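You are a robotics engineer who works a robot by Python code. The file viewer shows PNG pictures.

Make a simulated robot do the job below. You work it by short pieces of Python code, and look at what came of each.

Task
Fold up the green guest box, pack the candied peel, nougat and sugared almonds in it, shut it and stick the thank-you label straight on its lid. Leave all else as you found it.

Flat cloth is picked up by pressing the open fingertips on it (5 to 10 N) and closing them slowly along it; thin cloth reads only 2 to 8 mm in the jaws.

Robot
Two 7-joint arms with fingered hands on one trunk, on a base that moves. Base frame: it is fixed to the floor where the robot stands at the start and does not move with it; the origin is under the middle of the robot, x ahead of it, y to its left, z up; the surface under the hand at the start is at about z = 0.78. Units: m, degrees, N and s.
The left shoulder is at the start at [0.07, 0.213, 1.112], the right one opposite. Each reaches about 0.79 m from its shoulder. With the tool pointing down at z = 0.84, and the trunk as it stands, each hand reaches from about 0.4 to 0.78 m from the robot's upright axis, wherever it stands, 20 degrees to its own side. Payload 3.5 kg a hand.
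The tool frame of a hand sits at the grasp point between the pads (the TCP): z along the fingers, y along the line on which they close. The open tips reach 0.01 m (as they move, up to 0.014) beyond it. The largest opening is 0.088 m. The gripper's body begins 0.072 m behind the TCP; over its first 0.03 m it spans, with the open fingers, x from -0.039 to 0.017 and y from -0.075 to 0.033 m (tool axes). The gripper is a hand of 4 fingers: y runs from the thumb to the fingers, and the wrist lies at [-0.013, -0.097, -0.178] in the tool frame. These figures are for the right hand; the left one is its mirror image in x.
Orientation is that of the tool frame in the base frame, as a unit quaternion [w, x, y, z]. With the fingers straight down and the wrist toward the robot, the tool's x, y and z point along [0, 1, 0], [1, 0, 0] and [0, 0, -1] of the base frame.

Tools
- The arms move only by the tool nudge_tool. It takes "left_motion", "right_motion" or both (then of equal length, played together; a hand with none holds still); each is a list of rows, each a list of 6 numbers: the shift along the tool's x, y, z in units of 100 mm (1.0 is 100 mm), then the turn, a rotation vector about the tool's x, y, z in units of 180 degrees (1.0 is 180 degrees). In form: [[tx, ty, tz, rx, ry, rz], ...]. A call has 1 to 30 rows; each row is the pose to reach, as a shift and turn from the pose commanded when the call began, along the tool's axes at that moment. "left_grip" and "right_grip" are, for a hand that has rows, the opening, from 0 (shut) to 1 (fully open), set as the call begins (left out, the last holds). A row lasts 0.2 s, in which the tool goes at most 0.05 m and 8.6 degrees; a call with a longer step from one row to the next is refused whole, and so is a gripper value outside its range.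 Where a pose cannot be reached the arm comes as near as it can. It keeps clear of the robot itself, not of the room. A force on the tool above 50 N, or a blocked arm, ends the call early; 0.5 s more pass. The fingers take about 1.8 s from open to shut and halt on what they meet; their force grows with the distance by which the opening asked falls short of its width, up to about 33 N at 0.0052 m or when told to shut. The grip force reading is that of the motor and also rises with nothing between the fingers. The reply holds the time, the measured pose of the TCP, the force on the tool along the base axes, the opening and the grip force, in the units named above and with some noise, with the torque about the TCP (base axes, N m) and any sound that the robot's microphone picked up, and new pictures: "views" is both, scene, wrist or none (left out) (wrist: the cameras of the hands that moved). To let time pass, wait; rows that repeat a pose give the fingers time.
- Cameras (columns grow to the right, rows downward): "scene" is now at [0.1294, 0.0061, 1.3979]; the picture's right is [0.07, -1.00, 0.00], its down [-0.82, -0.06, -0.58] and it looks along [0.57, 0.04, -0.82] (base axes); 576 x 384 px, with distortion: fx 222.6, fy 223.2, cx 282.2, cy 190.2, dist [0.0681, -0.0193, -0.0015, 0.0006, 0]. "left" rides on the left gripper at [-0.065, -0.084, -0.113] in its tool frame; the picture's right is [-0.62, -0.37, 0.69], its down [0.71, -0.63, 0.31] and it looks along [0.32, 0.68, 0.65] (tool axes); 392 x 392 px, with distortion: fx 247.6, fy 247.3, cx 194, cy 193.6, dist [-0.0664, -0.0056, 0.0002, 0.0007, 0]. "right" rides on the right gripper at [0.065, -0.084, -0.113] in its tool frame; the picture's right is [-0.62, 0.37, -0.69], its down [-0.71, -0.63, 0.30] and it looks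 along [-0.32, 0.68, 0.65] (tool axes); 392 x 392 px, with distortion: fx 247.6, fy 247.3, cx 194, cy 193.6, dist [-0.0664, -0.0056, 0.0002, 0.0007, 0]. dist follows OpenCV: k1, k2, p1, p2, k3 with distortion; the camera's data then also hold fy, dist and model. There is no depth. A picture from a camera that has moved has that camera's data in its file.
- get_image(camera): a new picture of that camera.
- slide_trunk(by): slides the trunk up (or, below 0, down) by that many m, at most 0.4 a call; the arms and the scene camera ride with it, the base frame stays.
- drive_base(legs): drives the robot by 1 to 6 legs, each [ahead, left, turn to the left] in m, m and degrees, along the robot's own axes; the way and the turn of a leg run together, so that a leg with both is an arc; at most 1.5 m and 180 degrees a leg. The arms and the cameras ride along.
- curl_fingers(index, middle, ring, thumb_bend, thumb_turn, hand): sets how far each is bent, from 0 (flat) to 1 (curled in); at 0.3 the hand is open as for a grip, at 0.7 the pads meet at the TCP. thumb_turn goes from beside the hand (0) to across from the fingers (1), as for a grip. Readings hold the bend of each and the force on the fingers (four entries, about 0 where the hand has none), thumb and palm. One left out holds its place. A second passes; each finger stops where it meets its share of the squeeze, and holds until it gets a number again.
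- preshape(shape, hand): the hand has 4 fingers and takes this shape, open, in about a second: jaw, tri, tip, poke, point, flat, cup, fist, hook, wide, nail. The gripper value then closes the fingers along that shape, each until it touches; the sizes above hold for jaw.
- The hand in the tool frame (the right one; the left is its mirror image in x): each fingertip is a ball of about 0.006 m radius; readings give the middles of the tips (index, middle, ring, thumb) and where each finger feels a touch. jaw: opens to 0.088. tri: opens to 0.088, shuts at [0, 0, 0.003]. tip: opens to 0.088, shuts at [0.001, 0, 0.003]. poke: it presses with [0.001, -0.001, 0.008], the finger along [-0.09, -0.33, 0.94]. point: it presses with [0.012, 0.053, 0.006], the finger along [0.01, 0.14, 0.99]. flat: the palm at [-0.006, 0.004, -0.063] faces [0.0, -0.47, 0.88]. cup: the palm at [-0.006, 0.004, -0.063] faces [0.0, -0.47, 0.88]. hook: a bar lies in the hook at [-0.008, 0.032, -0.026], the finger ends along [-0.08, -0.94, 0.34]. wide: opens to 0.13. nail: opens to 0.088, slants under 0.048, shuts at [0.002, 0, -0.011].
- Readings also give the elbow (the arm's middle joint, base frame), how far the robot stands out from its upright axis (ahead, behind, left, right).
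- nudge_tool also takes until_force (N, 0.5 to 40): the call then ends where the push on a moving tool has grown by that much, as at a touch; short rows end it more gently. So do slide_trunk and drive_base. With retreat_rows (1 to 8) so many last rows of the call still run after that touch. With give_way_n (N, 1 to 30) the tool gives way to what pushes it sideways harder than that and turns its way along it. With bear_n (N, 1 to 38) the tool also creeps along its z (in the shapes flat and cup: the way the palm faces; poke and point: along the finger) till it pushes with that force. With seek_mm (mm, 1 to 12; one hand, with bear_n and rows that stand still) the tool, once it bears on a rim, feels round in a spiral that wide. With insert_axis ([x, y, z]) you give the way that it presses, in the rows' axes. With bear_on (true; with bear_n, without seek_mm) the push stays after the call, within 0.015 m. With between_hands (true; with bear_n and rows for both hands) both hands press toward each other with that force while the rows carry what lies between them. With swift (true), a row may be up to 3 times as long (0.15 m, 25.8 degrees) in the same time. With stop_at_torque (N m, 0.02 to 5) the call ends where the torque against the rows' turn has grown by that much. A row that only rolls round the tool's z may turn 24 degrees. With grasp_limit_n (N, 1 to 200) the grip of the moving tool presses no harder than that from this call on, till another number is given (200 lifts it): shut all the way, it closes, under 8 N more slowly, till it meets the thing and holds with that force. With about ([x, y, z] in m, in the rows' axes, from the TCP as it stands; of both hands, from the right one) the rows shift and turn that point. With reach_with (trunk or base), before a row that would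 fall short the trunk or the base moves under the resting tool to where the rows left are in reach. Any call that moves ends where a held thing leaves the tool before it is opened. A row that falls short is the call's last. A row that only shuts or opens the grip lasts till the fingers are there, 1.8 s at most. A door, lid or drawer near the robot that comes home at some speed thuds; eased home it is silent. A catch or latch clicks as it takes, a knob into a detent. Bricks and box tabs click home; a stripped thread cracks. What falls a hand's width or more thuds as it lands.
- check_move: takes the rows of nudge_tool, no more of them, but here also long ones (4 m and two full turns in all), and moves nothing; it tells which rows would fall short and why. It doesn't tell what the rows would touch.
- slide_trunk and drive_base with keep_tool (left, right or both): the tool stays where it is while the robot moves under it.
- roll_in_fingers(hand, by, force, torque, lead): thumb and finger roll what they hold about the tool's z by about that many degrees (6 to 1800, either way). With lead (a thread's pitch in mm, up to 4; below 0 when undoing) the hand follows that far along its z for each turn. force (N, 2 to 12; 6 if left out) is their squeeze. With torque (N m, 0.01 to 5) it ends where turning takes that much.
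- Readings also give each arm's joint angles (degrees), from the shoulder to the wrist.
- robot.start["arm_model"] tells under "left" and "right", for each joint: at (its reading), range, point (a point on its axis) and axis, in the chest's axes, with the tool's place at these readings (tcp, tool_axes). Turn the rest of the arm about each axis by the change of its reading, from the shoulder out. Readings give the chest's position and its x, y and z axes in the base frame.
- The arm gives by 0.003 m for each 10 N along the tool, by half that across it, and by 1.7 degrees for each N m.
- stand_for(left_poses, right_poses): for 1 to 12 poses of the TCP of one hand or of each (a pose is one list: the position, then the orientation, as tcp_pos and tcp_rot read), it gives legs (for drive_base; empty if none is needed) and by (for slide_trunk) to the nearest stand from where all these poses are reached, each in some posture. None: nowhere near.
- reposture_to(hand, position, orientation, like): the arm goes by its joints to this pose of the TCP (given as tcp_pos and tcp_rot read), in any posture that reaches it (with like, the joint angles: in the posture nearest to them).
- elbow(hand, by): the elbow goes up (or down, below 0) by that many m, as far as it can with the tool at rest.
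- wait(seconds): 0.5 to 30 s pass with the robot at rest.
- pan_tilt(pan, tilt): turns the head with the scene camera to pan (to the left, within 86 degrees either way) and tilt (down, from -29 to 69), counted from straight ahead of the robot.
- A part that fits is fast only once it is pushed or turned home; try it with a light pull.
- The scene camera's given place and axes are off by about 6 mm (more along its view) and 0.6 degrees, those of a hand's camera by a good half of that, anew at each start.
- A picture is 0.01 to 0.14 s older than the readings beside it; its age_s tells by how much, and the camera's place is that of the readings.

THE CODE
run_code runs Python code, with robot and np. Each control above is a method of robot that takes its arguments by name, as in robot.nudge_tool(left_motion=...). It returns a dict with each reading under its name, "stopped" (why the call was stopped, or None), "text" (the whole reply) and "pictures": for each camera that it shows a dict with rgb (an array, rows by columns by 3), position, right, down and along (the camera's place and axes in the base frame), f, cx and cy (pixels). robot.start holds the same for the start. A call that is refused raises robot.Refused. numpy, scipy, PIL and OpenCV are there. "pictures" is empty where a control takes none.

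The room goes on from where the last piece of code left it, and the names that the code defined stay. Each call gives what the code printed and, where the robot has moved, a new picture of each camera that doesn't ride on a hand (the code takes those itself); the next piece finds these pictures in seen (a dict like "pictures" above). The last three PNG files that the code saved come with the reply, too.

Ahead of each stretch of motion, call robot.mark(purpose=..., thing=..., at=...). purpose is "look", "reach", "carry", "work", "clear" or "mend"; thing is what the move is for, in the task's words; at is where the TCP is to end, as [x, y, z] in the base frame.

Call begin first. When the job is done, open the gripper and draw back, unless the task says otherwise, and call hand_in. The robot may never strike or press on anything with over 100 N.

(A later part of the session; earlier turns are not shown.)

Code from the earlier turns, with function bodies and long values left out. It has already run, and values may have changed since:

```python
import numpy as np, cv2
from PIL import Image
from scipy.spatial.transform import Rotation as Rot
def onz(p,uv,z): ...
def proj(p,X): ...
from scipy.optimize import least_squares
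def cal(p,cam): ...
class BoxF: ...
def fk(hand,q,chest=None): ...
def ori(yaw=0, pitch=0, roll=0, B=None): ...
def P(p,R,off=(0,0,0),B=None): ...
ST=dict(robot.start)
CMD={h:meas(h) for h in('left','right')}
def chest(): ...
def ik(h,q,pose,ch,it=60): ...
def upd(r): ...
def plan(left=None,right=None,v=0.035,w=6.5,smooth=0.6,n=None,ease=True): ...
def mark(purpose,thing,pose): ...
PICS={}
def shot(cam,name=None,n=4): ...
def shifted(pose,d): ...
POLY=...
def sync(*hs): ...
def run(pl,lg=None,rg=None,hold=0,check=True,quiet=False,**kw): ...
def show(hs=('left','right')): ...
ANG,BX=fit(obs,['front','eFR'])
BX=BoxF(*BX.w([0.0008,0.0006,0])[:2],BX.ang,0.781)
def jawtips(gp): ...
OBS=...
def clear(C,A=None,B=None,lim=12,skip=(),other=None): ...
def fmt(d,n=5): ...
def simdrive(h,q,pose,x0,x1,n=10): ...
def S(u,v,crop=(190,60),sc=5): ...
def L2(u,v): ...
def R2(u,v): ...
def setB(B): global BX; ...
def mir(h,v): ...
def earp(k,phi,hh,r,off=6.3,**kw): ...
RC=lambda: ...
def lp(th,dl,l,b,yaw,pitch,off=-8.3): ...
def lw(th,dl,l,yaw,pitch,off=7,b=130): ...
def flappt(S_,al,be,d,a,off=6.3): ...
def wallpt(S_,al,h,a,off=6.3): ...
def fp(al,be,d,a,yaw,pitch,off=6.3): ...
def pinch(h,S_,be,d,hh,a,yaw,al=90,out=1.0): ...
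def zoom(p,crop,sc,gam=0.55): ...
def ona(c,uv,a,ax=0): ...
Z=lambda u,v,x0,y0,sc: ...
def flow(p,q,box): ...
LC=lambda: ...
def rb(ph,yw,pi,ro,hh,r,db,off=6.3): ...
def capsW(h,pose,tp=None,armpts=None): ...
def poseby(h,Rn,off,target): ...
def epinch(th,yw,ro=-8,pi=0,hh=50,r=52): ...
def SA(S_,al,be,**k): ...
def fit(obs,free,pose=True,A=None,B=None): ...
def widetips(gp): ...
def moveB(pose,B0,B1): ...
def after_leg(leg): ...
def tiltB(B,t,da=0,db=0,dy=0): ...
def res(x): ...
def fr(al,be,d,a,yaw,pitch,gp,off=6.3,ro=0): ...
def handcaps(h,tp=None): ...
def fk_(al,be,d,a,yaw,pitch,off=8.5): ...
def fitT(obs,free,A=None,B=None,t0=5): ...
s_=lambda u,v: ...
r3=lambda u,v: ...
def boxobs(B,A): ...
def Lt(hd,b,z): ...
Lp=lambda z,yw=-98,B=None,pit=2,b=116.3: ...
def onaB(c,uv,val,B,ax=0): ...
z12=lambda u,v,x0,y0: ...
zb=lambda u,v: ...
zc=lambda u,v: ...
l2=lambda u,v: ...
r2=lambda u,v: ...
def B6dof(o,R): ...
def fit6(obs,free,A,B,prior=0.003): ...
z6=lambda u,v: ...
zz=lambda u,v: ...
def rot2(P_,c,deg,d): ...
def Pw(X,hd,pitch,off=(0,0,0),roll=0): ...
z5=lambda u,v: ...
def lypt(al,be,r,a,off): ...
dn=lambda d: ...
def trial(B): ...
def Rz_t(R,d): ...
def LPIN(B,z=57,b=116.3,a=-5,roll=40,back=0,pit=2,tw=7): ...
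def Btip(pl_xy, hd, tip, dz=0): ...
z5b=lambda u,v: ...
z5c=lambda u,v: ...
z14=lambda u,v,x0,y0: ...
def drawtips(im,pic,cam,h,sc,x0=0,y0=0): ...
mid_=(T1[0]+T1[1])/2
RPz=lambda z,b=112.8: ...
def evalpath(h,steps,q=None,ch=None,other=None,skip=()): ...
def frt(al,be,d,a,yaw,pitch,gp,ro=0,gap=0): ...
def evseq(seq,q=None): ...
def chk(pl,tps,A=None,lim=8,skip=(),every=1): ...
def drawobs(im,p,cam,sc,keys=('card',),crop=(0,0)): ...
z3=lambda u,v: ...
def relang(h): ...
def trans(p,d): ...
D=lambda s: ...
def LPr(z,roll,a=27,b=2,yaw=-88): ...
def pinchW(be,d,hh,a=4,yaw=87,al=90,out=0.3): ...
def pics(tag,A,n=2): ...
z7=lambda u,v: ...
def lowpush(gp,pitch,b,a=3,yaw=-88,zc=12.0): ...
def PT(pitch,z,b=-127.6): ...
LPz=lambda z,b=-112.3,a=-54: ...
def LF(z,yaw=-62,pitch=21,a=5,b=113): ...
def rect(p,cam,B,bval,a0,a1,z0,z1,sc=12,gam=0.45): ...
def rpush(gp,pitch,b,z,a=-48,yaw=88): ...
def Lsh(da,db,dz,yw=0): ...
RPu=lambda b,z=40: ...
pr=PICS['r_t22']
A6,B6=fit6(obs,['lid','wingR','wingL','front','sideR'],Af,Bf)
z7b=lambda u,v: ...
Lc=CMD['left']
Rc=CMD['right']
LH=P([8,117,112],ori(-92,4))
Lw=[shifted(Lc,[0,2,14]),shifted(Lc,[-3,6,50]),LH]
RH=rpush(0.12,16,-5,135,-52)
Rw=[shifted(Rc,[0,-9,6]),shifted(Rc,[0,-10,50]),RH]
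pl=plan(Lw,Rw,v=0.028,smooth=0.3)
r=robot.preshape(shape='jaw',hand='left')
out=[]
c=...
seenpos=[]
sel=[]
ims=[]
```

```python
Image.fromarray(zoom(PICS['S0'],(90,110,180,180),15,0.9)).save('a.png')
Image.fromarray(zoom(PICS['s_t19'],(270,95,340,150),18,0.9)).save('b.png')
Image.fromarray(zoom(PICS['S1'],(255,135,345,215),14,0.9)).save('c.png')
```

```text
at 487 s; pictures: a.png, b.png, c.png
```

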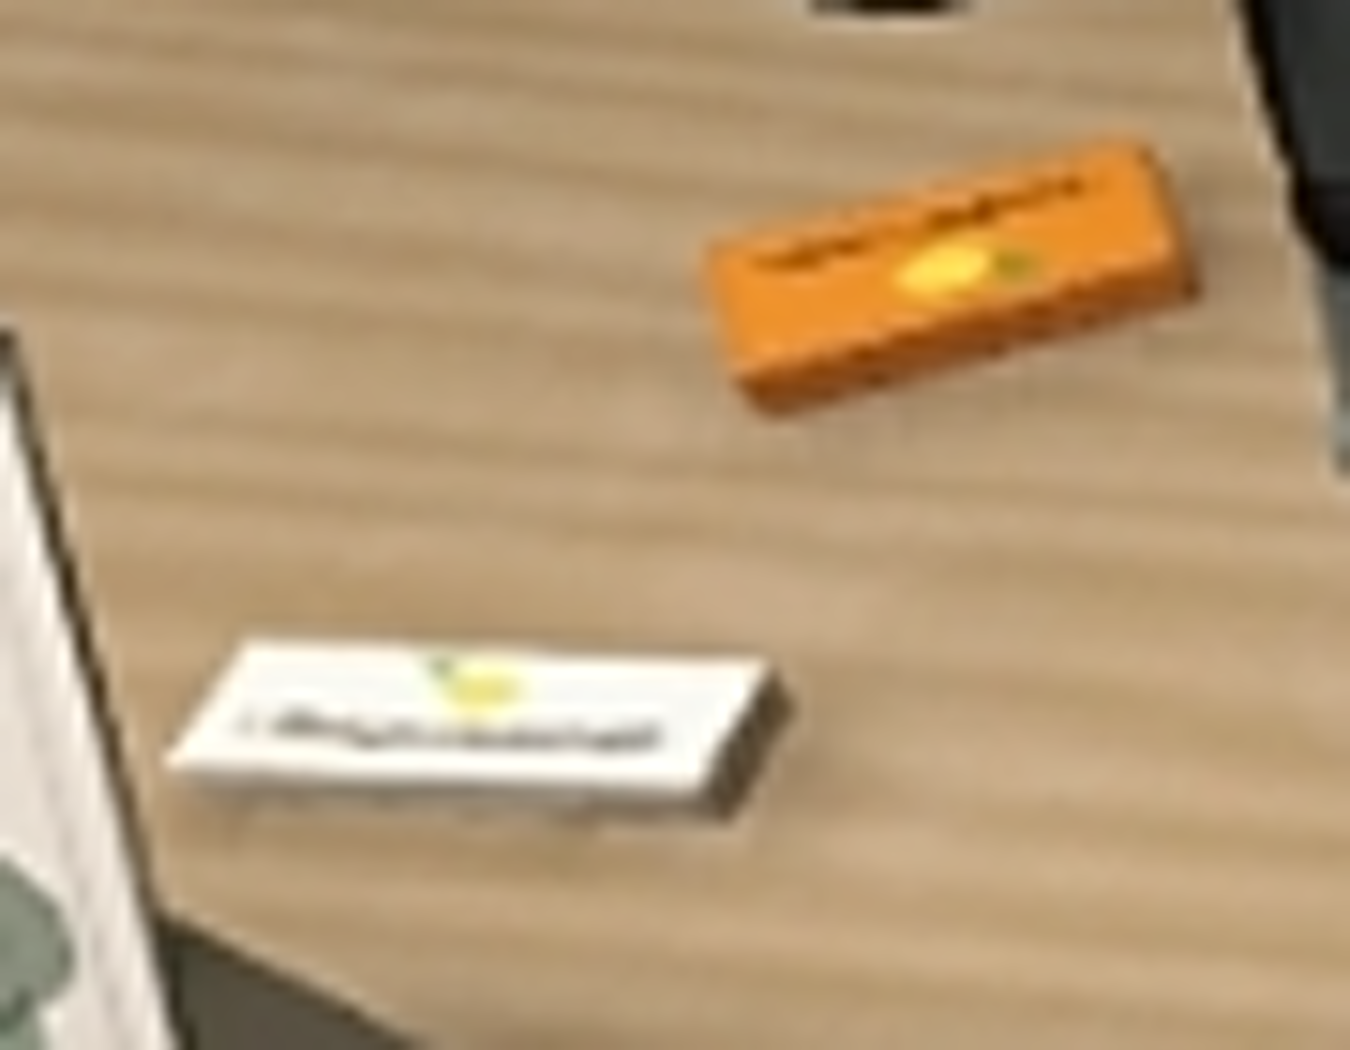

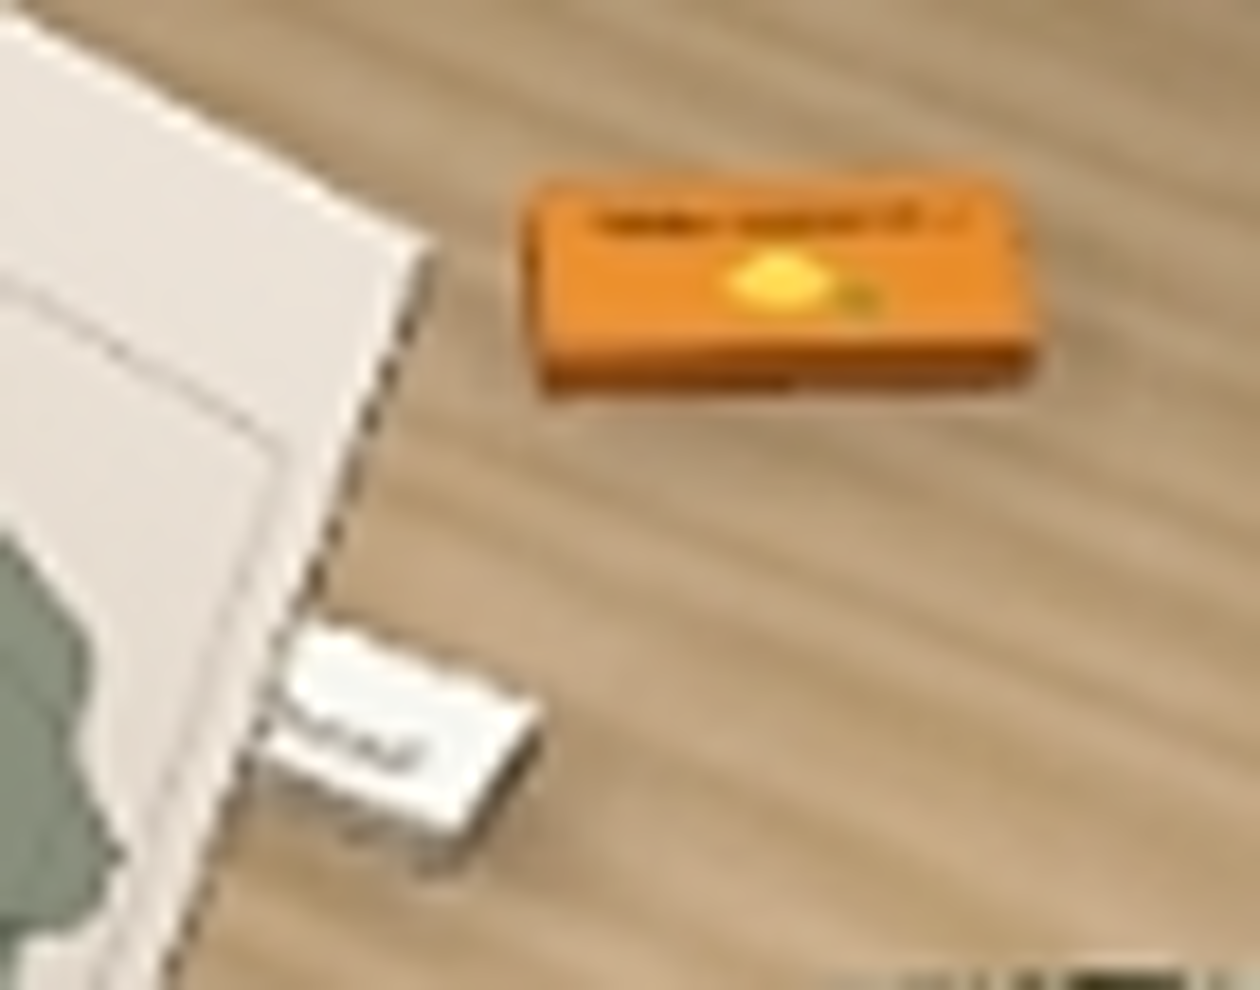

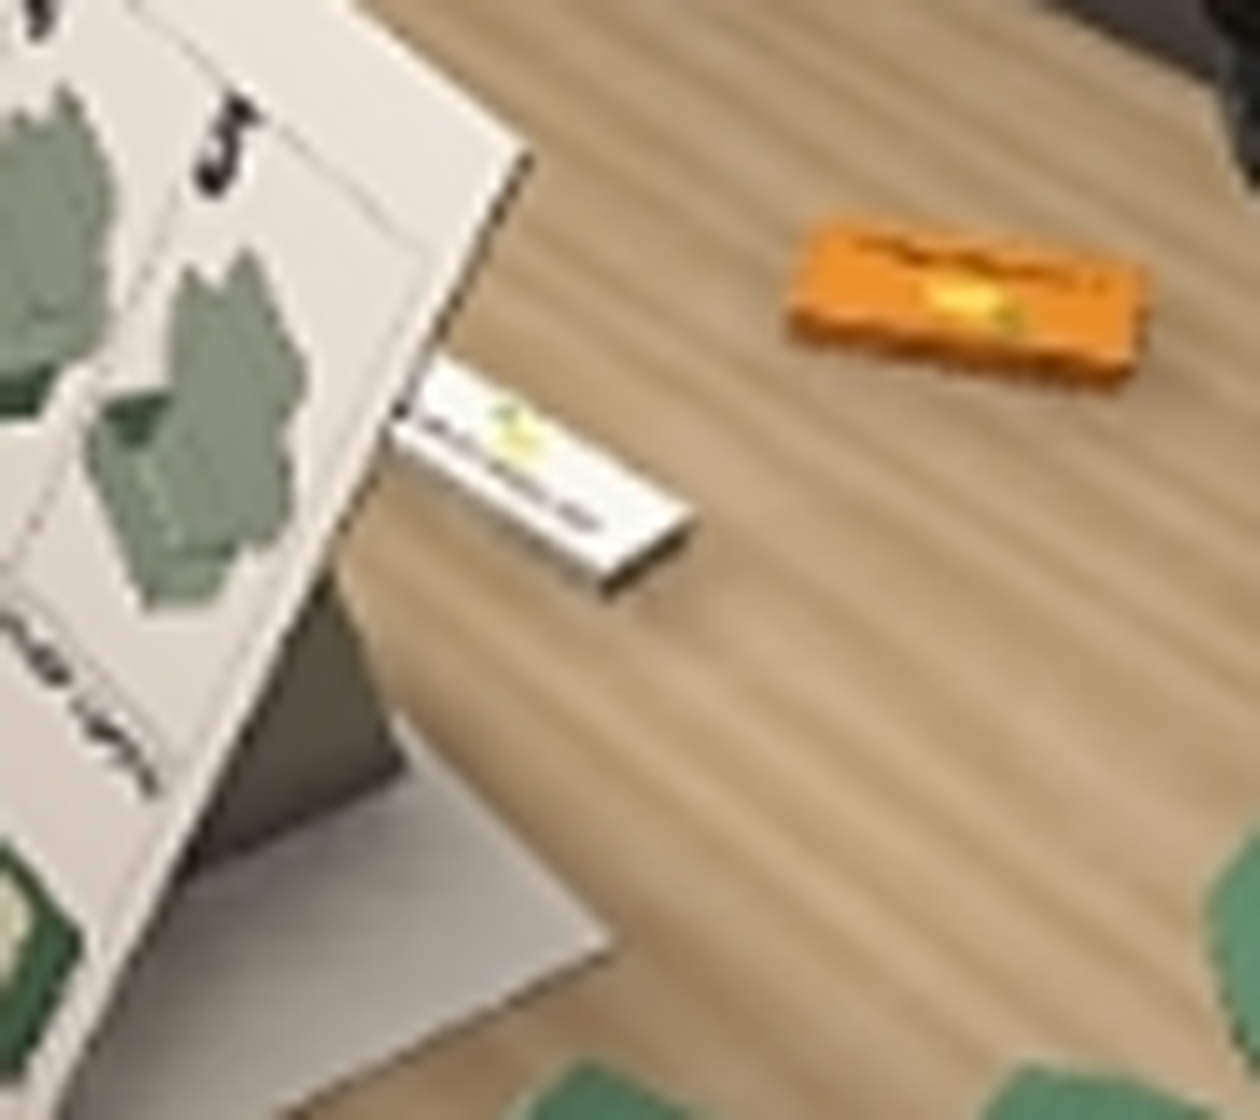

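```python
def cub(x):  # cx,cy,heading of short axis,L,W,H
    R=Rot.from_euler('z',x[2],degrees=True).as_matrix(); o=np.array([x[0],x[1],0.781])
    return lambda s: o+R@np.array([s[0]*x[4]/2,s[1]*x[3]/2,s[2]*x[5]])/1000
def fitcub(obs,x0,prior=None):
    cs={id(o[0]):cal(o[0],o[1]) for o in obs}
    def res(x):
        f=cub(x); r=np.concatenate([proj(cs[id(p)],f(s)[None])[0]-np.array(uv) for p,cam,s,uv in obs])
        return np.r_[r,(x[3:]-np.array(x0[3:]))*(prior or 0.0)]
    s=least_squares(res,x0,x_scale=[.001,.001,1,1,1,1]); print(s.x.round(4),np.abs(s.fun[:2*len(obs)]).reshape(-1,2).max(1).round(1)); return s.x
def cv(x0,y0,sc): return lambda u,v:((u+.5)/sc-.5+x0,(v+.5)/sc-.5+y0)
A_=cv(90,110,15); B_=cv(270,95,18); C_=cv(255,135,14); S0,S19,S1=PICS['S0'],PICS['s_t19'],PICS['S1']
oo=[(S0,'scene',(1,1,1),A_(700,243)),(S0,'scene',(1,-1,1),A_(1143,138)),(S0,'scene',(-1,1,1),A_(733,378)),(S0,'scene',(-1,-1,1),A_(1185,250)),(S0,'scene',(-1,1,0),A_(768,422)),(S0,'scene',(-1,-1,0),A_(1203,295)),
(S19,'scene',(1,1,1),B_(528,185)),(S19,'scene',(1,-1,1),B_(1003,175)),(S19,'scene',(-1,1,1),B_(540,352)),(S19,'scene',(-1,-1,1),B_(1043,338)),(S19,'scene',(-1,1,0),B_(543,398)),(S19,'scene',(-1,-1,0),B_(1033,385)),
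(S1,'scene',(1,1,1),C_(815,213)),(S1,'scene',(1,-1,1),C_(1152,258)),(S1,'scene',(-1,1,1),C_(785,305)),(S1,'scene',(-1,-1,0),C_(1128,392))]
OR=fitcub(oo,[0.82,0.55,20,110,60,20])
ow=[(S0,'scene',(1,1,1),A_(247,637)),(S0,'scene',(1,-1,1),A_(775,660)),(S0,'scene',(-1,1,1),A_(160,770)),(S0,'scene',(-1,-1,1),A_(698,790)),(S0,'scene',(-1,-1,0),A_(727,828)),(S0,'scene',(1,-1,0),A_(800,705)),
(S19,'scene',(1,-1,1),B_(545,707)),(S19,'scene',(-1,-1,1),B_(455,835)),(S19,'scene',(-1,-1,0),B_(448,880)),(S1,'scene',(1,-1,1),C_(697,510)),(S1,'scene',(-1,-1,1),C_(607,572)),(S1,'scene',(-1,-1,0),C_(607,600))]
WH=fitcub(ow,[0.65,0.59,0,120,45,15])
print(onz(cal(S1,'scene'),C_(612,943),0.783),onz(cal(S1,'scene'),C_(410,770),0.783),onz(cal(S19,'scene'),z5c(186,393),0.783))
print(robot.start['text'][-900:])
```

```text
[  0.8304   0.5625  32.2271 109.9239  55.0763  13.8353] [0.8 0.2 0.2 0.4 0.2 0.3 0.2 0.5 0.4 0.5 0.3 0.2 0.4 0.2 0.4 0.2]
[  0.6605   0.6044   1.4346 122.566   41.0331  12.838 ] [0.2 0.3 0.2 0.2 0.3 0.2 0.3 0.3 0.2 0.1 0.2 0.3]
[[0.5454963  0.44254284 0.783     ]] [[0.54978535 0.52724885 0.783     ]] [[0.54227603 0.47976652 0.783     ]]
s: [153.0, 40.0, 51.4, 114.7, 62.9, -9.4, -19.8]
left_elbow: [0.197, 0.3822, 1.3165]
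right_tcp_pos: [0.5301, -0.1864, 1.0268]
right_tcp_rot: [-0.001, 0.707, 0.707, -0.001]
right_ft_force: [-0.8, 0.8, -1.0]
right_ft_torque: [0.01, 0.0, -0.03]
right_grip_width: 0.0875
right_gripper_force: 0.2
right_shape: jaw
right_bend: [0.3, 0.3, 0.3, 0.3, 0.97]
right_finger forces: [0.0, 0.1, 0.1, 0.0, 0.1, 0.0]
right_fingertips: [[0.0048, 0.0488, 0.0026], [-0.009, 0.0493, 0.0024], [-0.0221, 0.0505, -0.0002], [-0.0003, -0.05, 0.0012]]
right_joint angles: [160.5, 5.8, 8.9, 113.2, 10.7, -10.5, -1.9]
right_elbow: [0.193, -0.24, 1.3813]
trunk travel left (down, up): [-0.675, 0.165]
robot x, y, heading: [0.0013, 0.0003, -0.1]
stands out: [0.594, 0.265, 0.46, 0.291]
chest position: [0.0032, 0.001, 1.1119]
chest axes: [[1.0, 0.0, -0.0027], [0.0, 1.0, -0.0005], [0.0027, 0.0005, 1.0]]
head pan, tilt: [4.2, 54.7]
at 487 s; pictures: none, as the robot has not moved
```

```python
ps=PICS['s_t23']; pr=PICS['r_t23']; pl_=PICS['l_t23']
obs=[(ps,'scene','base',(-77,120,0),z5c(116,724)),(ps,'scene','base',(-77,-120,0),z5c(556,886)),(ps,'scene','front',(-155,-117.5,0),z5c(600,846)),
(ps,'scene','wingR',(274,-179),z5c(904,470)),(ps,'scene','lid',(305,109),z5c(266,245)),(ps,'scene','lid',(305,-109),z5c(768,372)),
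(pr,'right','sideL',(-77.5,198,0),r3(466,455)),(pr,'right','base',(-77.5,121,0),r3(340,555)),
(pl_,'left','base',(-77.5,121,0),r3(1086,592)),(pl_,'left','base',(77.5,121,0),r3(684,941)),(pl_,'left','sideL',(-77.5,198,0),r3(1005,456)),(pl_,'left','sideL',(77.5,198,0),r3(497,942)),(pl_,'left','front',(-155,-117.5,0),r3(556,173)),(pl_,'left','wingR',(274,-179),r3(95,284))]
Af,Bf=fit(obs,['lid','front'],True,ANG,BX); print(Bf.o,Bf.ang)
setB(BoxF(Bf.o[0],Bf.o[1],Bf.ang)); ANG.update(Af)
LG=P([16,117,52],ori(-92,1))
Lw=[P([16,117,85],ori(-92,1)),LG]
pl=plan(Lw,None,v=0.02)
chk(pl,{'left':jawtips(.35),'right':None},ANG,lim=8)
BT=BoxF(0.45,0.125,0)
LG2=P([16,117,52.3],ori(-92,1,B=BT),B=BT)
RP2=lambda z,b=110.5:P([-45,b,z],ori(82,16,B=BT),mid_,B=BT)
q,e=ik('left',ST['left_joint angles'],LG2,chest(),200); print(q.round(),e); Cl=capsW('left',LG2,jawtips(.1),fk('left',q,chest())[2])
q,e=ik('right',ST['right_joint angles'],RP2(86),chest(),200); pts=fk('right',q,chest())[2]; print(q.round(),e,pts[3:6,1]); print(fmt(clear(capsW('right',RP2(86),widetips(.12),pts),ANG,BT,8,(),Cl),8))
```

```text
fit {'lid': -3.7, 'front': 89.9} dpose [-4.1  2.1 -0.1] res [1.2 1.2 0.7 0.6 0.4 0.8 1.5 1.5 1.  2.  2.3 3.2 0.6 0.9]
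[0.40806392 0.29394777 0.78      ] 9.245542762640119
0  l e0.000 mg43 | l: 
1  l e0.000 mg44 | l: card/ring_:18
2  l e0.000 mg45 | l: card/ring_:11 card/wrist:18 card/fore1:22
3  l e0.000 mg45 | l: sideL/th1:6 s1L/thenar:6 sideL/thenar:7 s1L/th1:7
[ 100.   -4.   56.   69.   20.  -36. -102.] 4.082123071928906e-05
[130.  17. -15. 129. -54.   2. -90.] 9.117584753924657e-06 [0.02991031 0.02268354 0.08013261]
s1L/mid3:-1 s1L/idx3:-1 s2L/mid3:0 s2L/idx3:1 s1L/ring3:2 s2L/ring3:3 sideL/idx3:4 sideL/mid3:4
at 487 s; pictures: none, as the robot has not moved
```

```python
import inspect
pics('ctx',ANG,2)
show()
print(pl.keys(), len(pl['left']))
print(LG, LG2, BT.o, BT.ang)
print(POLY); print(OBS)
```

```text
t 486.8 stopped: None
  !! ['stops so far: 1']
  left tcp [ 10.1 117.4 101. ] err [0. 0. 0.] F [0.9 0.1 0.1] mF None w 0.0839 ff [0.0, 0.0, 0.0, 0.1, 0.0, 0.1] q [ 114.   30.   51.  102.   23.  -31. -103.] elb [0.2  0.66 1.21]
     tips [[3.3, 67.4, 99.9], [17.8, 64.7, 98.4], [33.3, 61.6, 101.9], [0.0, 160.1, 97.5]] touch None
  right tcp [-51.3 -23.1 134.6] err [-0.9 -1.5  0.3] F [ 0.5  0.4 -0.9] mF None w 0.015 ff [0.0, 0.1, 0.0, 0.1, 0.0, 0.0] q [139.   9. -11. 132. -54.  -8. -88.] elb [0.33 0.07 1.32]
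     tips [[-56.1, -8.7, 134.3], [-42.2, -8.8, 135.3], [-28.4, -10.7, 138.6], [-52.1, -36.4, 128.4]] touch None
dict_keys(['left']) 4
(array([0.40505817, 0.41199846, 0.832     ]), array([[ 0.99201476,  0.12610259,  0.00220113],
       [ 0.1261218 , -0.99186368, -0.01731304],
       [ 0.        ,  0.01745241, -0.9998477 ]])) (array([0.466 , 0.242 , 0.8323]), array([[ 9.99390827e-01, -3.48941813e-02, -6.09080201e-04],
       [-3.48994967e-02, -9.99238615e-01, -1.74417749e-02],
       [ 0.00000000e+00,  1.74524064e-02, -9.99847695e-01]])) [0.45  0.125 0.78 ] 0
{'base': [(-77, -120), (77, -120), (77, 120), (-77, 120)], 'front': [(-77, -117.5), (-77, 117.5), (-155, 117.5), (-155, 11), (-147, 7.5), (-144, 0), (-147, -7.5), (-155, -11), (-155, -117.5)], 'back': [(77, -117.5), (77, 117.5), (156, 117.5), (156, -117.5)], 'lid': [(156, -109), (156, 109), (305, 109), (305, -109)], 'tuck': [(305, -104), (305, 104), (361, 104), (372, 99), (376, 89), (376, -89), (372, -99), (361, -104)], 'wingL': [(158, 109), (160, 121), (167, 134), (183, 151), (202, 166), (222, 179), (274, 179), (298, 109)], 'eFL': [(-80, 117.5), (-80, 185.5), (-83, 189.0), (-136, 189.0), (-150, 162.5), (-153, 117.5)], 'eBL': [(80, 117.5), (80, 185.5), (83, 189.0), (136, 189.0), (150, 162.5), (153, 117.5)], 'sideL': [(-77.5, 120), (77.5, 120), (77.5, 198), (-77.5, 198)], 's1L': [(-73.5, 198), (73.5, 198), (73.5, 205.5), (-73.5, 205.5)], 's2L': [(-73.5, 205.5), (73.5, 205.5), (70.5, 281), (-70.5, 281)], 'wingR': [(158, -109), (160, -121), (167, -134), (183, -151), (202, -166), (222, -179), (274, -179), (298, -109)], 'eFR': [(-80, -117.5), (-80, -185.5), (-83, -189.0), (-136, -189.0), (-150, -162.5), (-153, -117.5)], 'eBR': [(80, -117.5), (80, -185.5), (83, -189.0), (136, -189.0), (150, -162.5), (153, -117.5)], 'sideR':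 [(-77.5, -120), (77.5, -120), (77.5, -198), (-77.5, -198)], 's1R': [(-73.5, -198), (73.5, -198), (73.5, -205.5), (-73.5, -205.5)], 's2R': [(-73.5, -205.5), (73.5, -205.5), (70.5, -281), (-70.5, -281)]}
{'card': [(0.358, 0.516, 0.781), (0.499, 0.483, 1.05), (0.573, 0.89, 1.05), (0.432, 0.925, 0.781)], 'cardb': [(0.541, 0.478, 0.781), (0.499, 0.483, 1.05), (0.573, 0.89, 1.05), (0.615, 0.885, 0.781)], 'label': [(np.float64(0.683088450766272), np.float64(-0.025737205905661274), 0.855), (np.float64(0.6454381621804396), np.float64(-0.0931279750762497), 0.855), (np.float64(0.7504115876645266), np.float64(-0.14872356790640862), 0.855), (np.float64(0.7823547348585708), np.float64(-0.08022440479225343), 0.855)], 'standtop': [(np.float64(0.7229402734657315), np.float64(-0.02532220285645837), 0.855), (np.float64(0.667765072990925), np.float64(-0.12933997659039734), 0.855), (np.float64(0.7604254176013219), np.float64(-0.17857726466237073), 0.855), (np.float64(0.8154166316124019), np.float64(-0.076048164492772), 0.855)], 'standF': [(np.float64(0.7229402734657315), np.float64(-0.02532220285645837), 0.855), (np.float64(0.667765072990925), np.float64(-0.12933997659039734), 0.855), (np.float64(0.667765072990925), np.float64(-0.12933997659039734), 0.781), (np.float64(0.7229402734657315), np.float64(-0.02532220285645837), 0.781)], 'standL': [(np.float64(0.7229402734657315), np.float64(-0.02532220285645837), 0.855), (np.float64(0.8154166316124019), np.float64(-0.076048164492772), 0.855), (np.float64(0.8154166316124019), np.float64(-0.076048164492772), 0.781), (np.float64(0.7229402734657315), np.float64(-0.02532220285645837), 0.781)], 'table': [(0.265, -0.267, 0.78), (1.0, -0.267, 0.78), (1.0, 1.0, 0.78), (0.265, 1.0, 0.78)], 'wall': [(-1, -0.32, 0), (2, -0.32, 0), (2, -0.32, 2), (-1, -0.32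, 2)], 'pink': [(np.float64(0.2997153692728222), np.float64(-0.21882299610702088), 0.803), (np.float64(0.3584042253168505), np.float64(-0.23129769755608642), 0.803), (np.float64(0.3762846307271778), np.float64(-0.1471770038929791), 0.803), (np.float64(0.31759577468314953), np.float64(-0.13470230244391357), 0.803)]}
at 487 s; pictures: a.png, b.png, c.png
```

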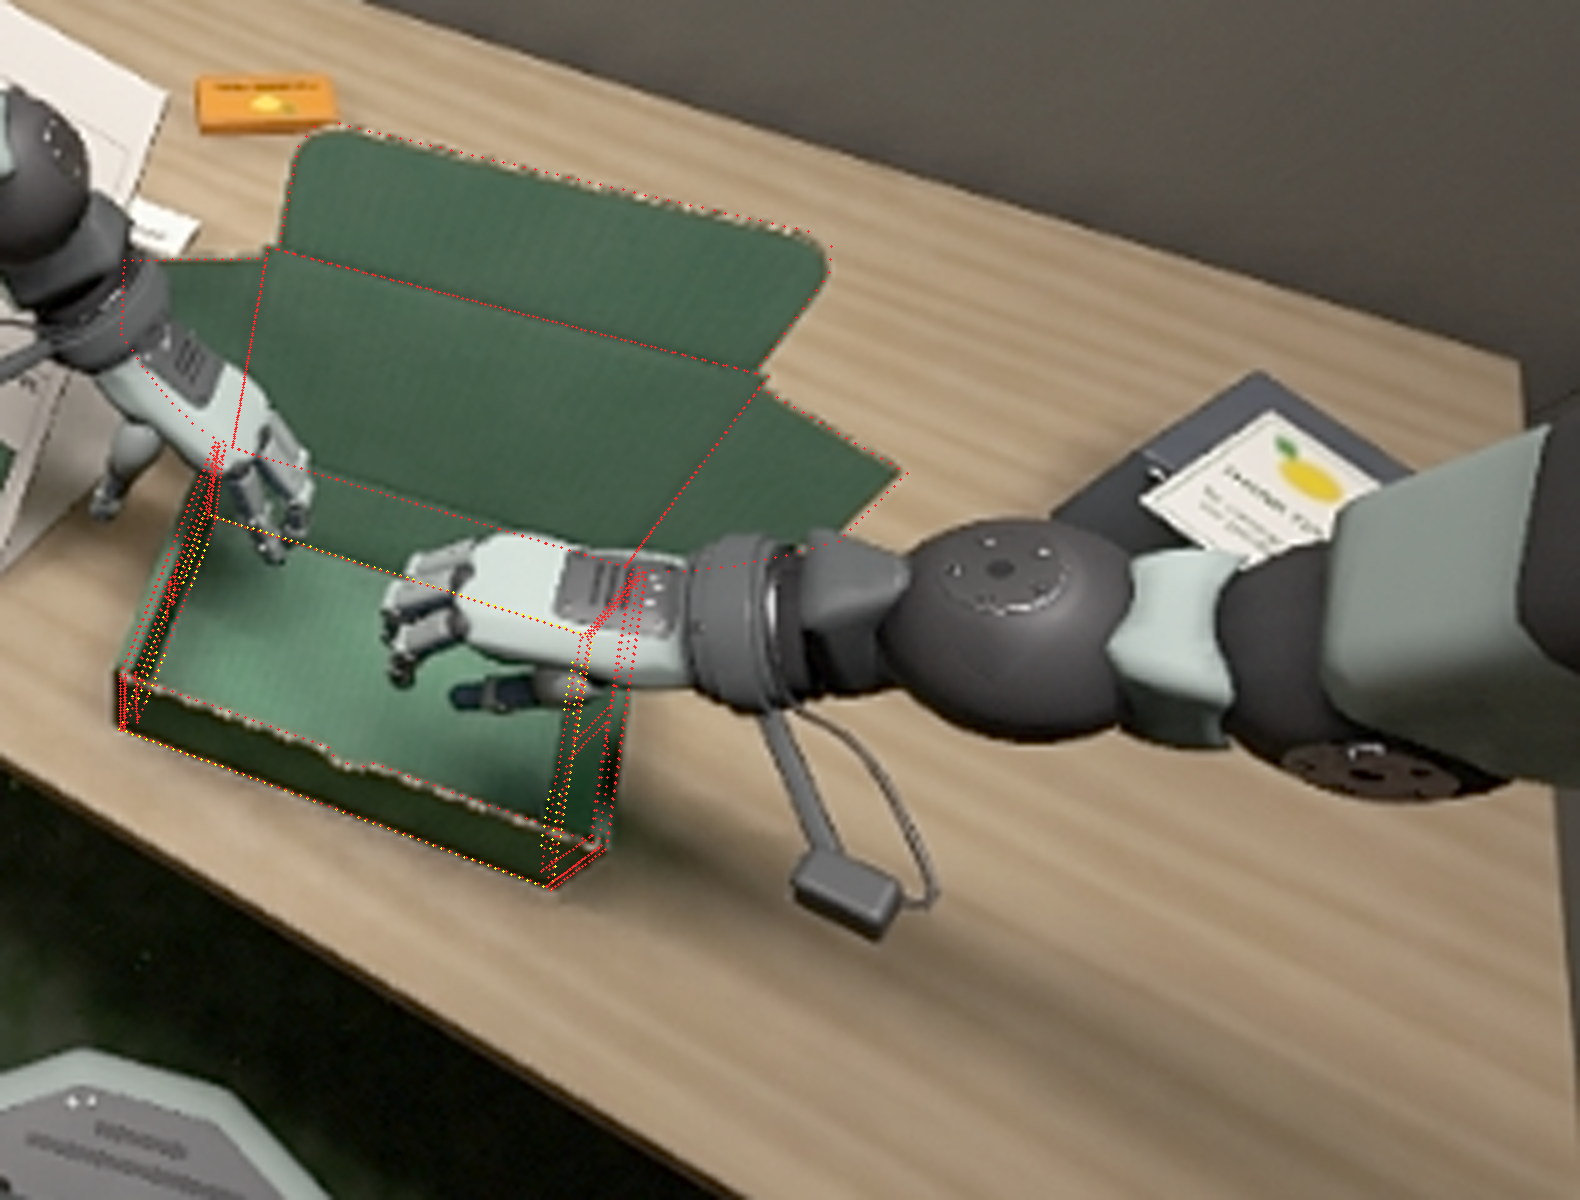

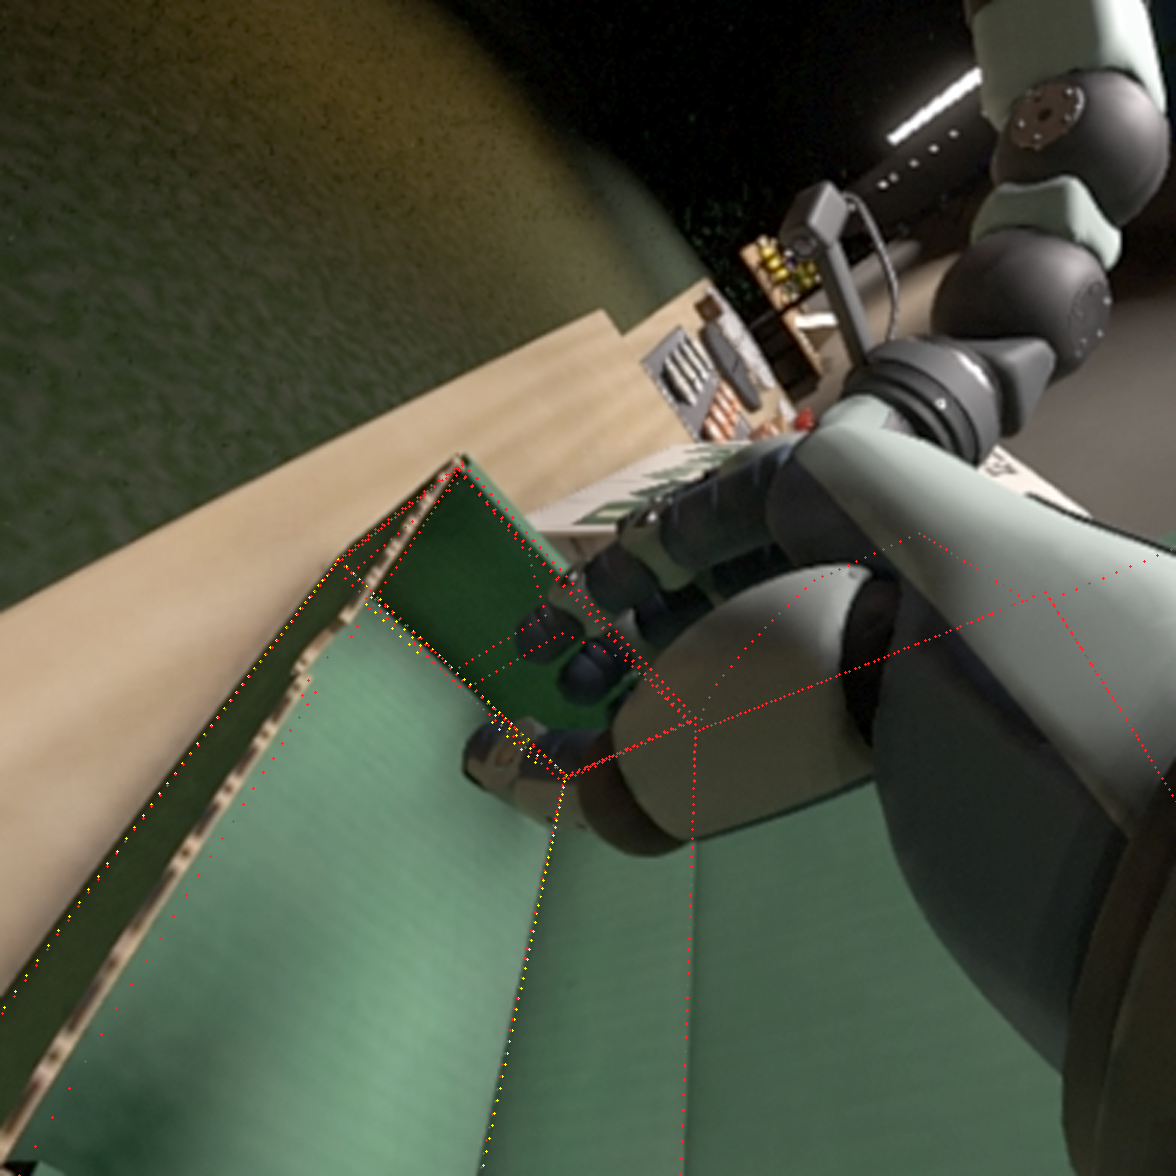

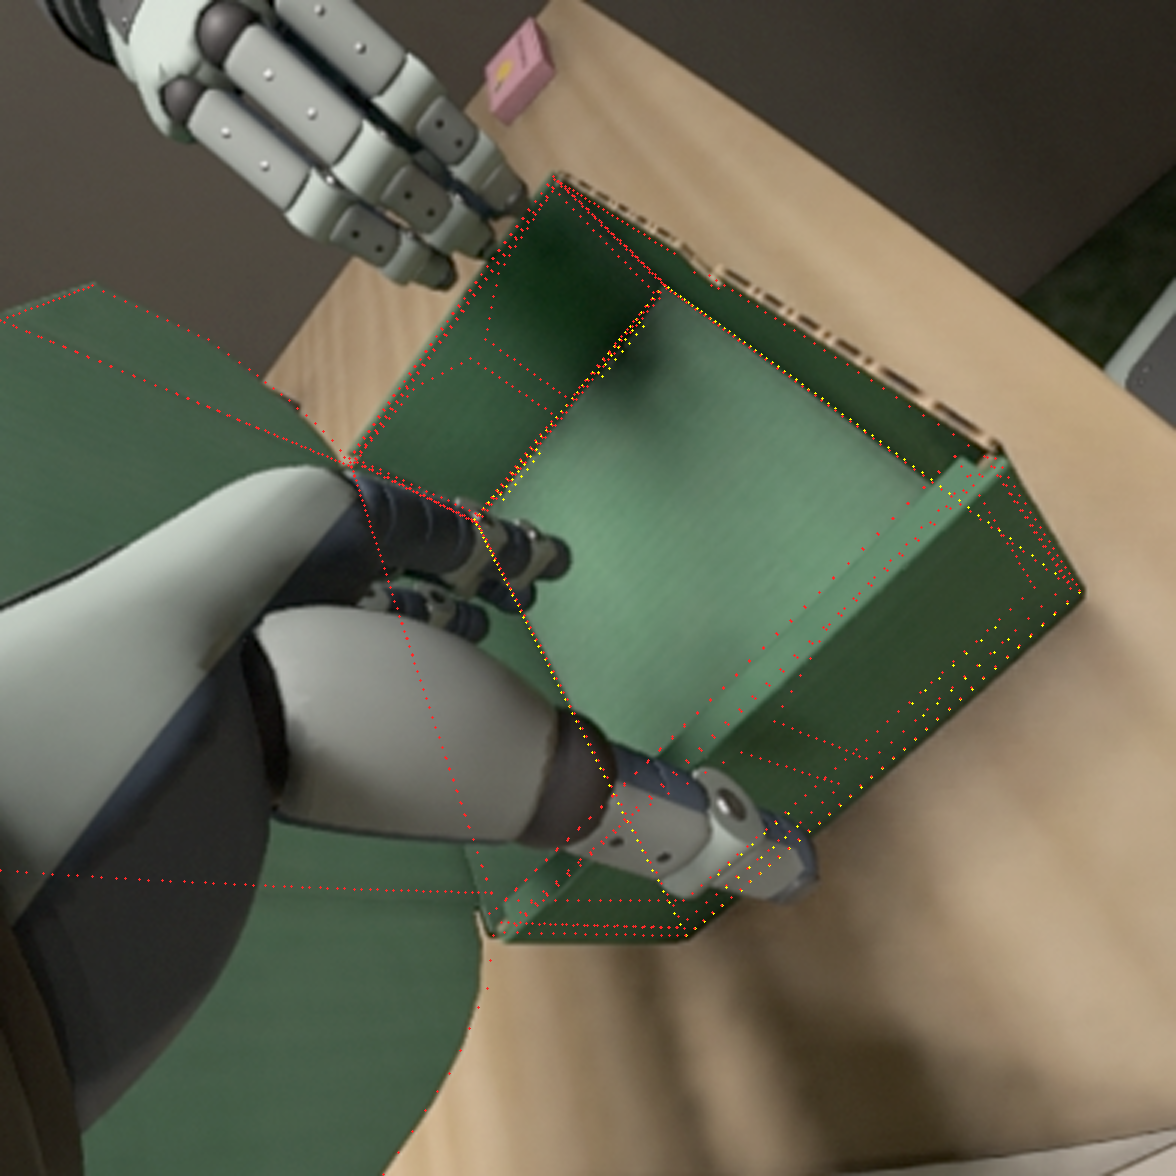

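```python
pr=shot('right','r_ctx8',8); pl_=shot('left','l_ctx8',8)
def zz(p,crop,sc,gam=0.6):
    im=np.asarray(p['rgb']).astype(float)/255
    x0,y0,x1,y1=crop; im=im[y0:y1,x0:x1]**gam
    return cv2.resize((im*255).astype(np.uint8),None,fx=sc,fy=sc,interpolation=cv2.INTER_CUBIC)
import cv2
Image.fromarray(zz(pr,(100,140,240,280),8,0.5)).save('a.png')
Image.fromarray(zz(pl_,(110,50,250,190),8,0.5)).save('b.png')
Image.fromarray(zz(pl_,(240,120,380,260),8,0.6)).save('c.png')
```

```text
at 487 s; pictures: a.png, b.png, c.png
```

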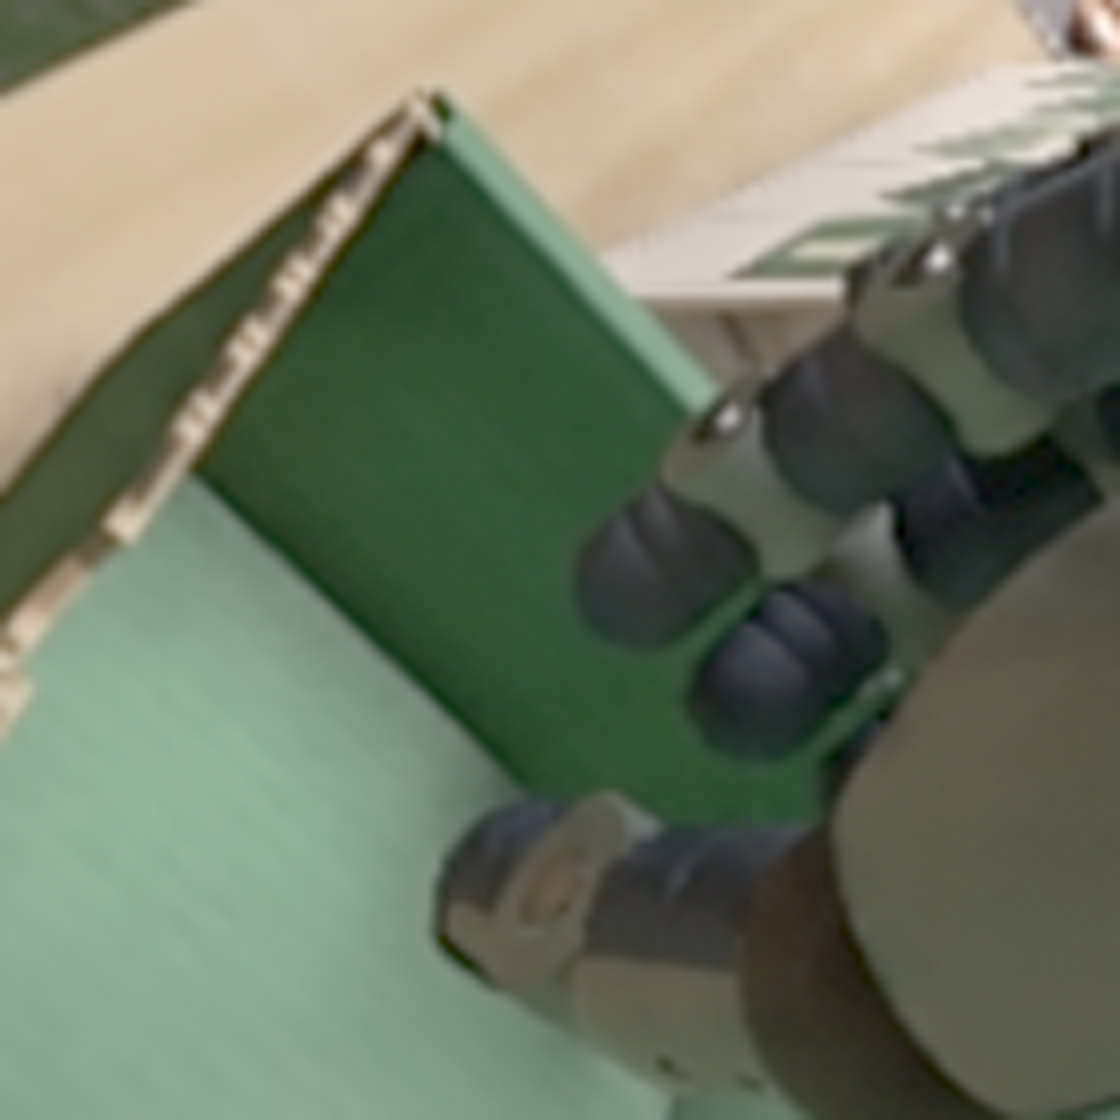

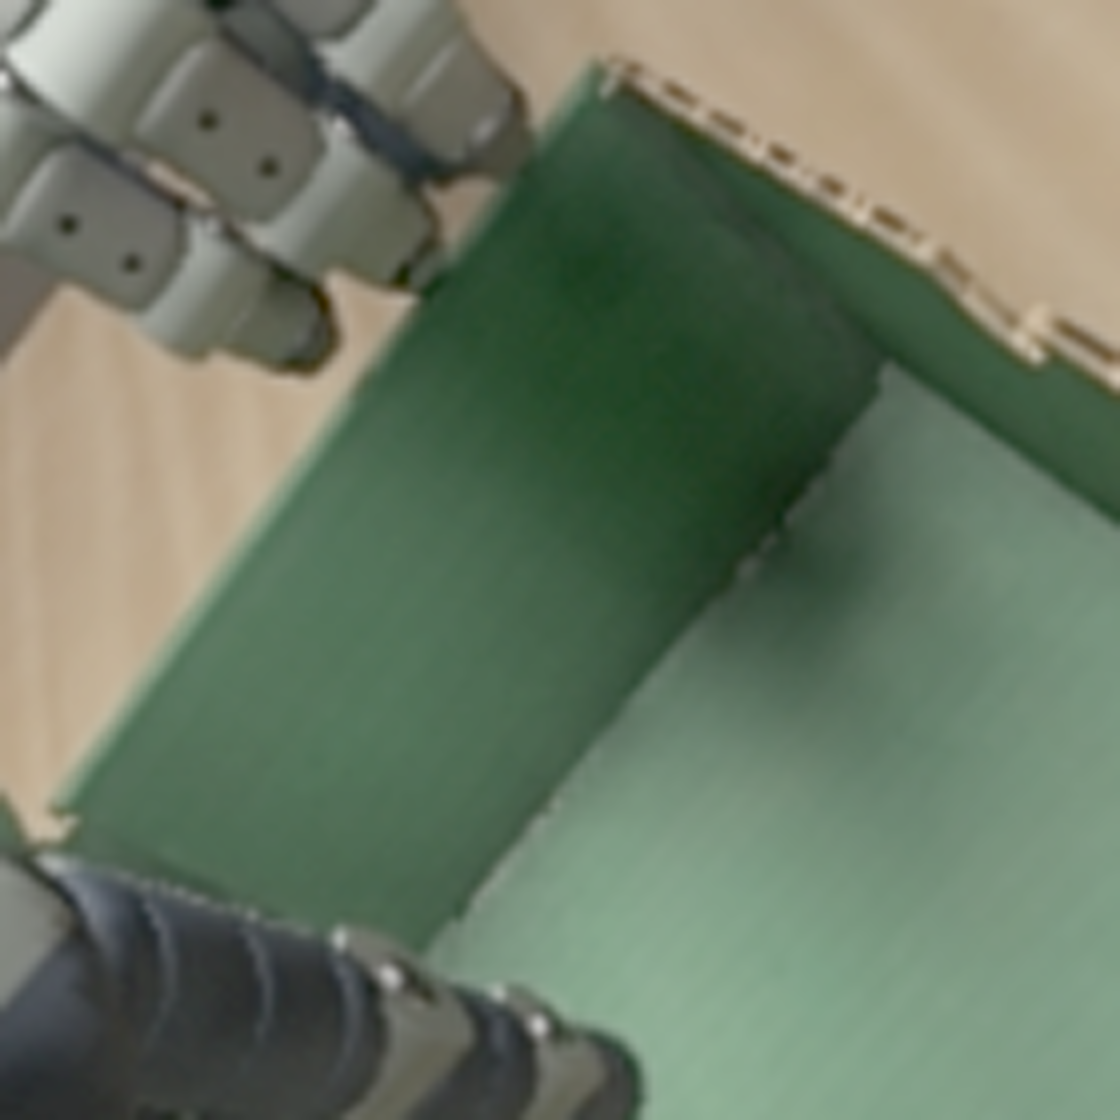

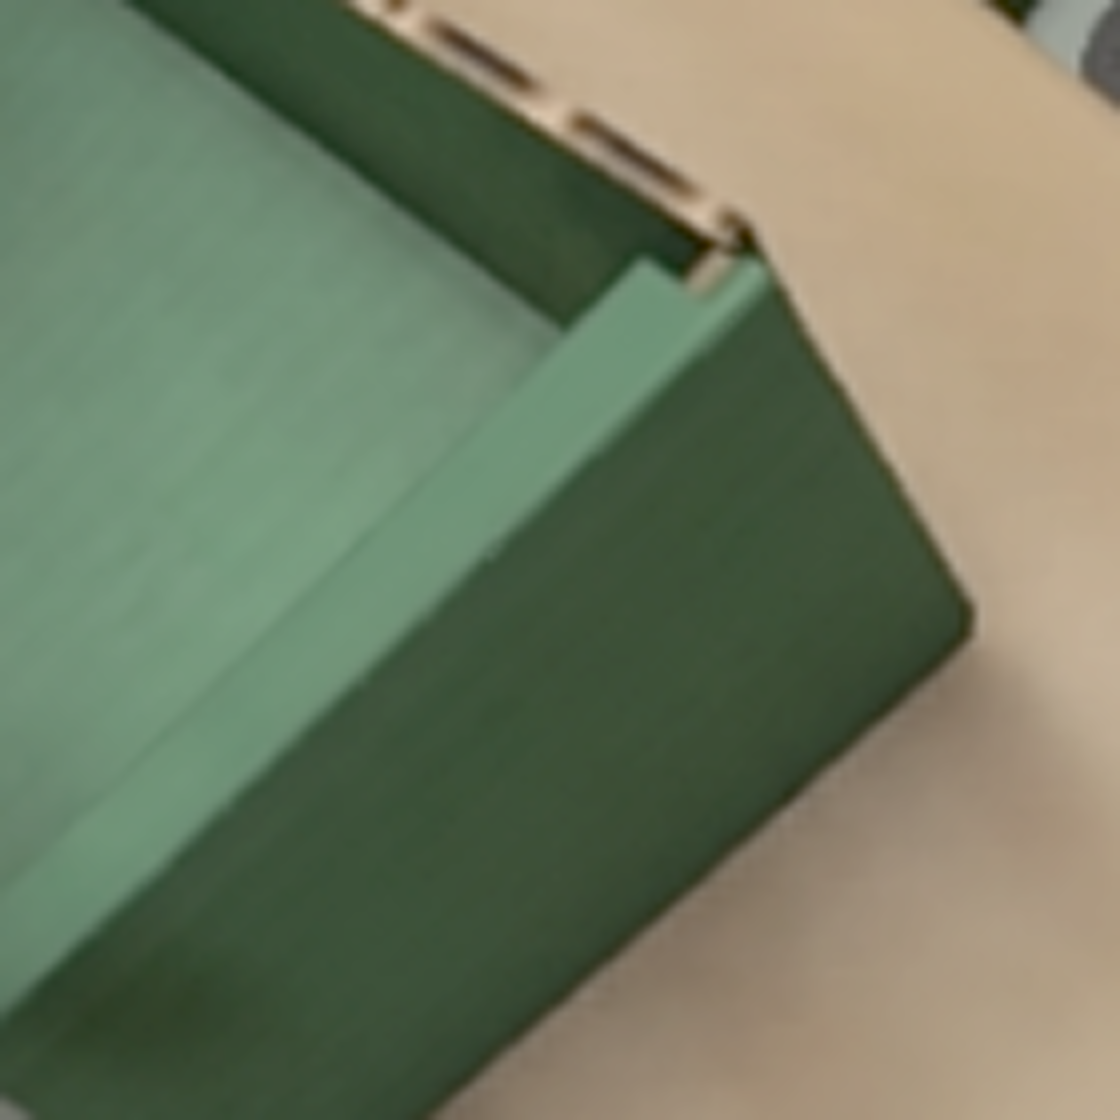

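```python
for a_,b_,yw,pt in [(16,117,-92,1),(10,113,-90,1),(8,112,-90,0),(10,113,-90,-4)]:
    LGt=P([a_,b_,52],ori(yw,pt))
    plt_=plan(left=[LGt],v=0.02)
    print(a_,b_,yw,pt); chk(plt_,{'left':jawtips(0.35),'right':widetips(0.12)},ANG,lim=8,every=10)
```

```text
16 117 -92 1
0  l e0.000 mg43 | l: 
3  l e0.000 mg45 | l: sideL/th1:6 s1L/thenar:6 sideL/thenar:7 s1L/th1:7
10 113 -90 1
0  l e0.000 mg42 | l: 
3  l e0.000 mg43 | l: sideL/th1:2 s1L/th1:3 s1L/thenar:4 sideL/th2:5
8 112 -90 0
0  l e0.000 mg42 | l: 
3  l e0.000 mg42 | l: sideL/th1:1 s1L/th1:2 sideL/th2:3 s1L/thenar:4
10 113 -90 -4
0  l e0.000 mg42 | l: 
3  l e0.000 mg43 | l: sideL/th1:1 s1L/th1:1 sideL/th2:2 s1L/th2:4
at 487 s; pictures: none, as the robot has not moved
```

```python
LG=P([12,116,52],ori(-91,1))
pl=plan(left=[LG],v=0.02)
chk(pl,{'left':jawtips(0.4),'right':widetips(0.12)},ANG,lim=8,skip=('sideL','s1L','s2L','eFL','eBL'),every=10)
mark('reach','green guest box',LG)
r=run(pl,lg=0.4,until_force=6)
```

```text
0  l e0.000 mg43 | l: 
3  l e0.000 mg44 | l: card/ring_:13 card/wrist:18 card/fore1:22
t 489.1 stopped: None
  !! ['stops so far: 1']
  left tcp [ 13.8 117.7  53.7] err [1.8 1.7 1.7] F [ 0.   0.8 -0.3] mF None w 0.0352 ff [0.0, 0.0, 0.1, 0.0, 0.0, 0.0] q [ 108.   28.   48.  100.   19.  -25. -107.] elb [0.21 0.65 1.19]
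     tips [[8.5, 93.7, 50.7], [22.8, 94.0, 51.0], [36.5, 93.5, 54.6], [14.3, 141.2, 50.8]] touch None
at 489 s; pictures: scene
```

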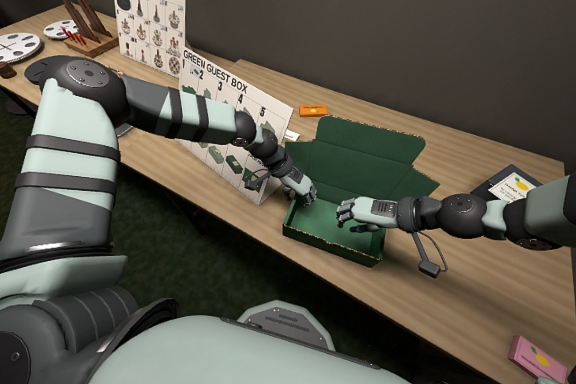

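```python
mark('work','green guest box',LG)
r=run({'left':[CMD['left']]},lg=0.0,grasp_limit_n=12)
pics('lp',ANG,3)
```

```text
t 491.2 stopped: None
  !! ['stops so far: 1']
  left tcp [ 13.7 117.8  53.6] err [1.7 1.8 1.6] F [ 0.4 -0.6 -0.9] mF [-0.05 -0.01  0.15] w 0.0031 ff [7.2, 3.5, 2.0, 0.0, 12.6, 0.1] q [ 108.   28.   48.  100.   19.  -25. -107.] elb [0.21 0.65 1.19]
     tips [[7.6, 110.3, 50.1], [22.9, 111.8, 51.0], [37.2, 114.0, 53.4], [12.8, 129.3, 52.0]] touch [[7.2, 113.3, 48.9], [22.5, 115.9, 50.4], [36.8, 117.2, 53.4], [12.2, 124.8, 51.3]]
at 491 s; pictures: scene, a.png, b.png, c.png
```

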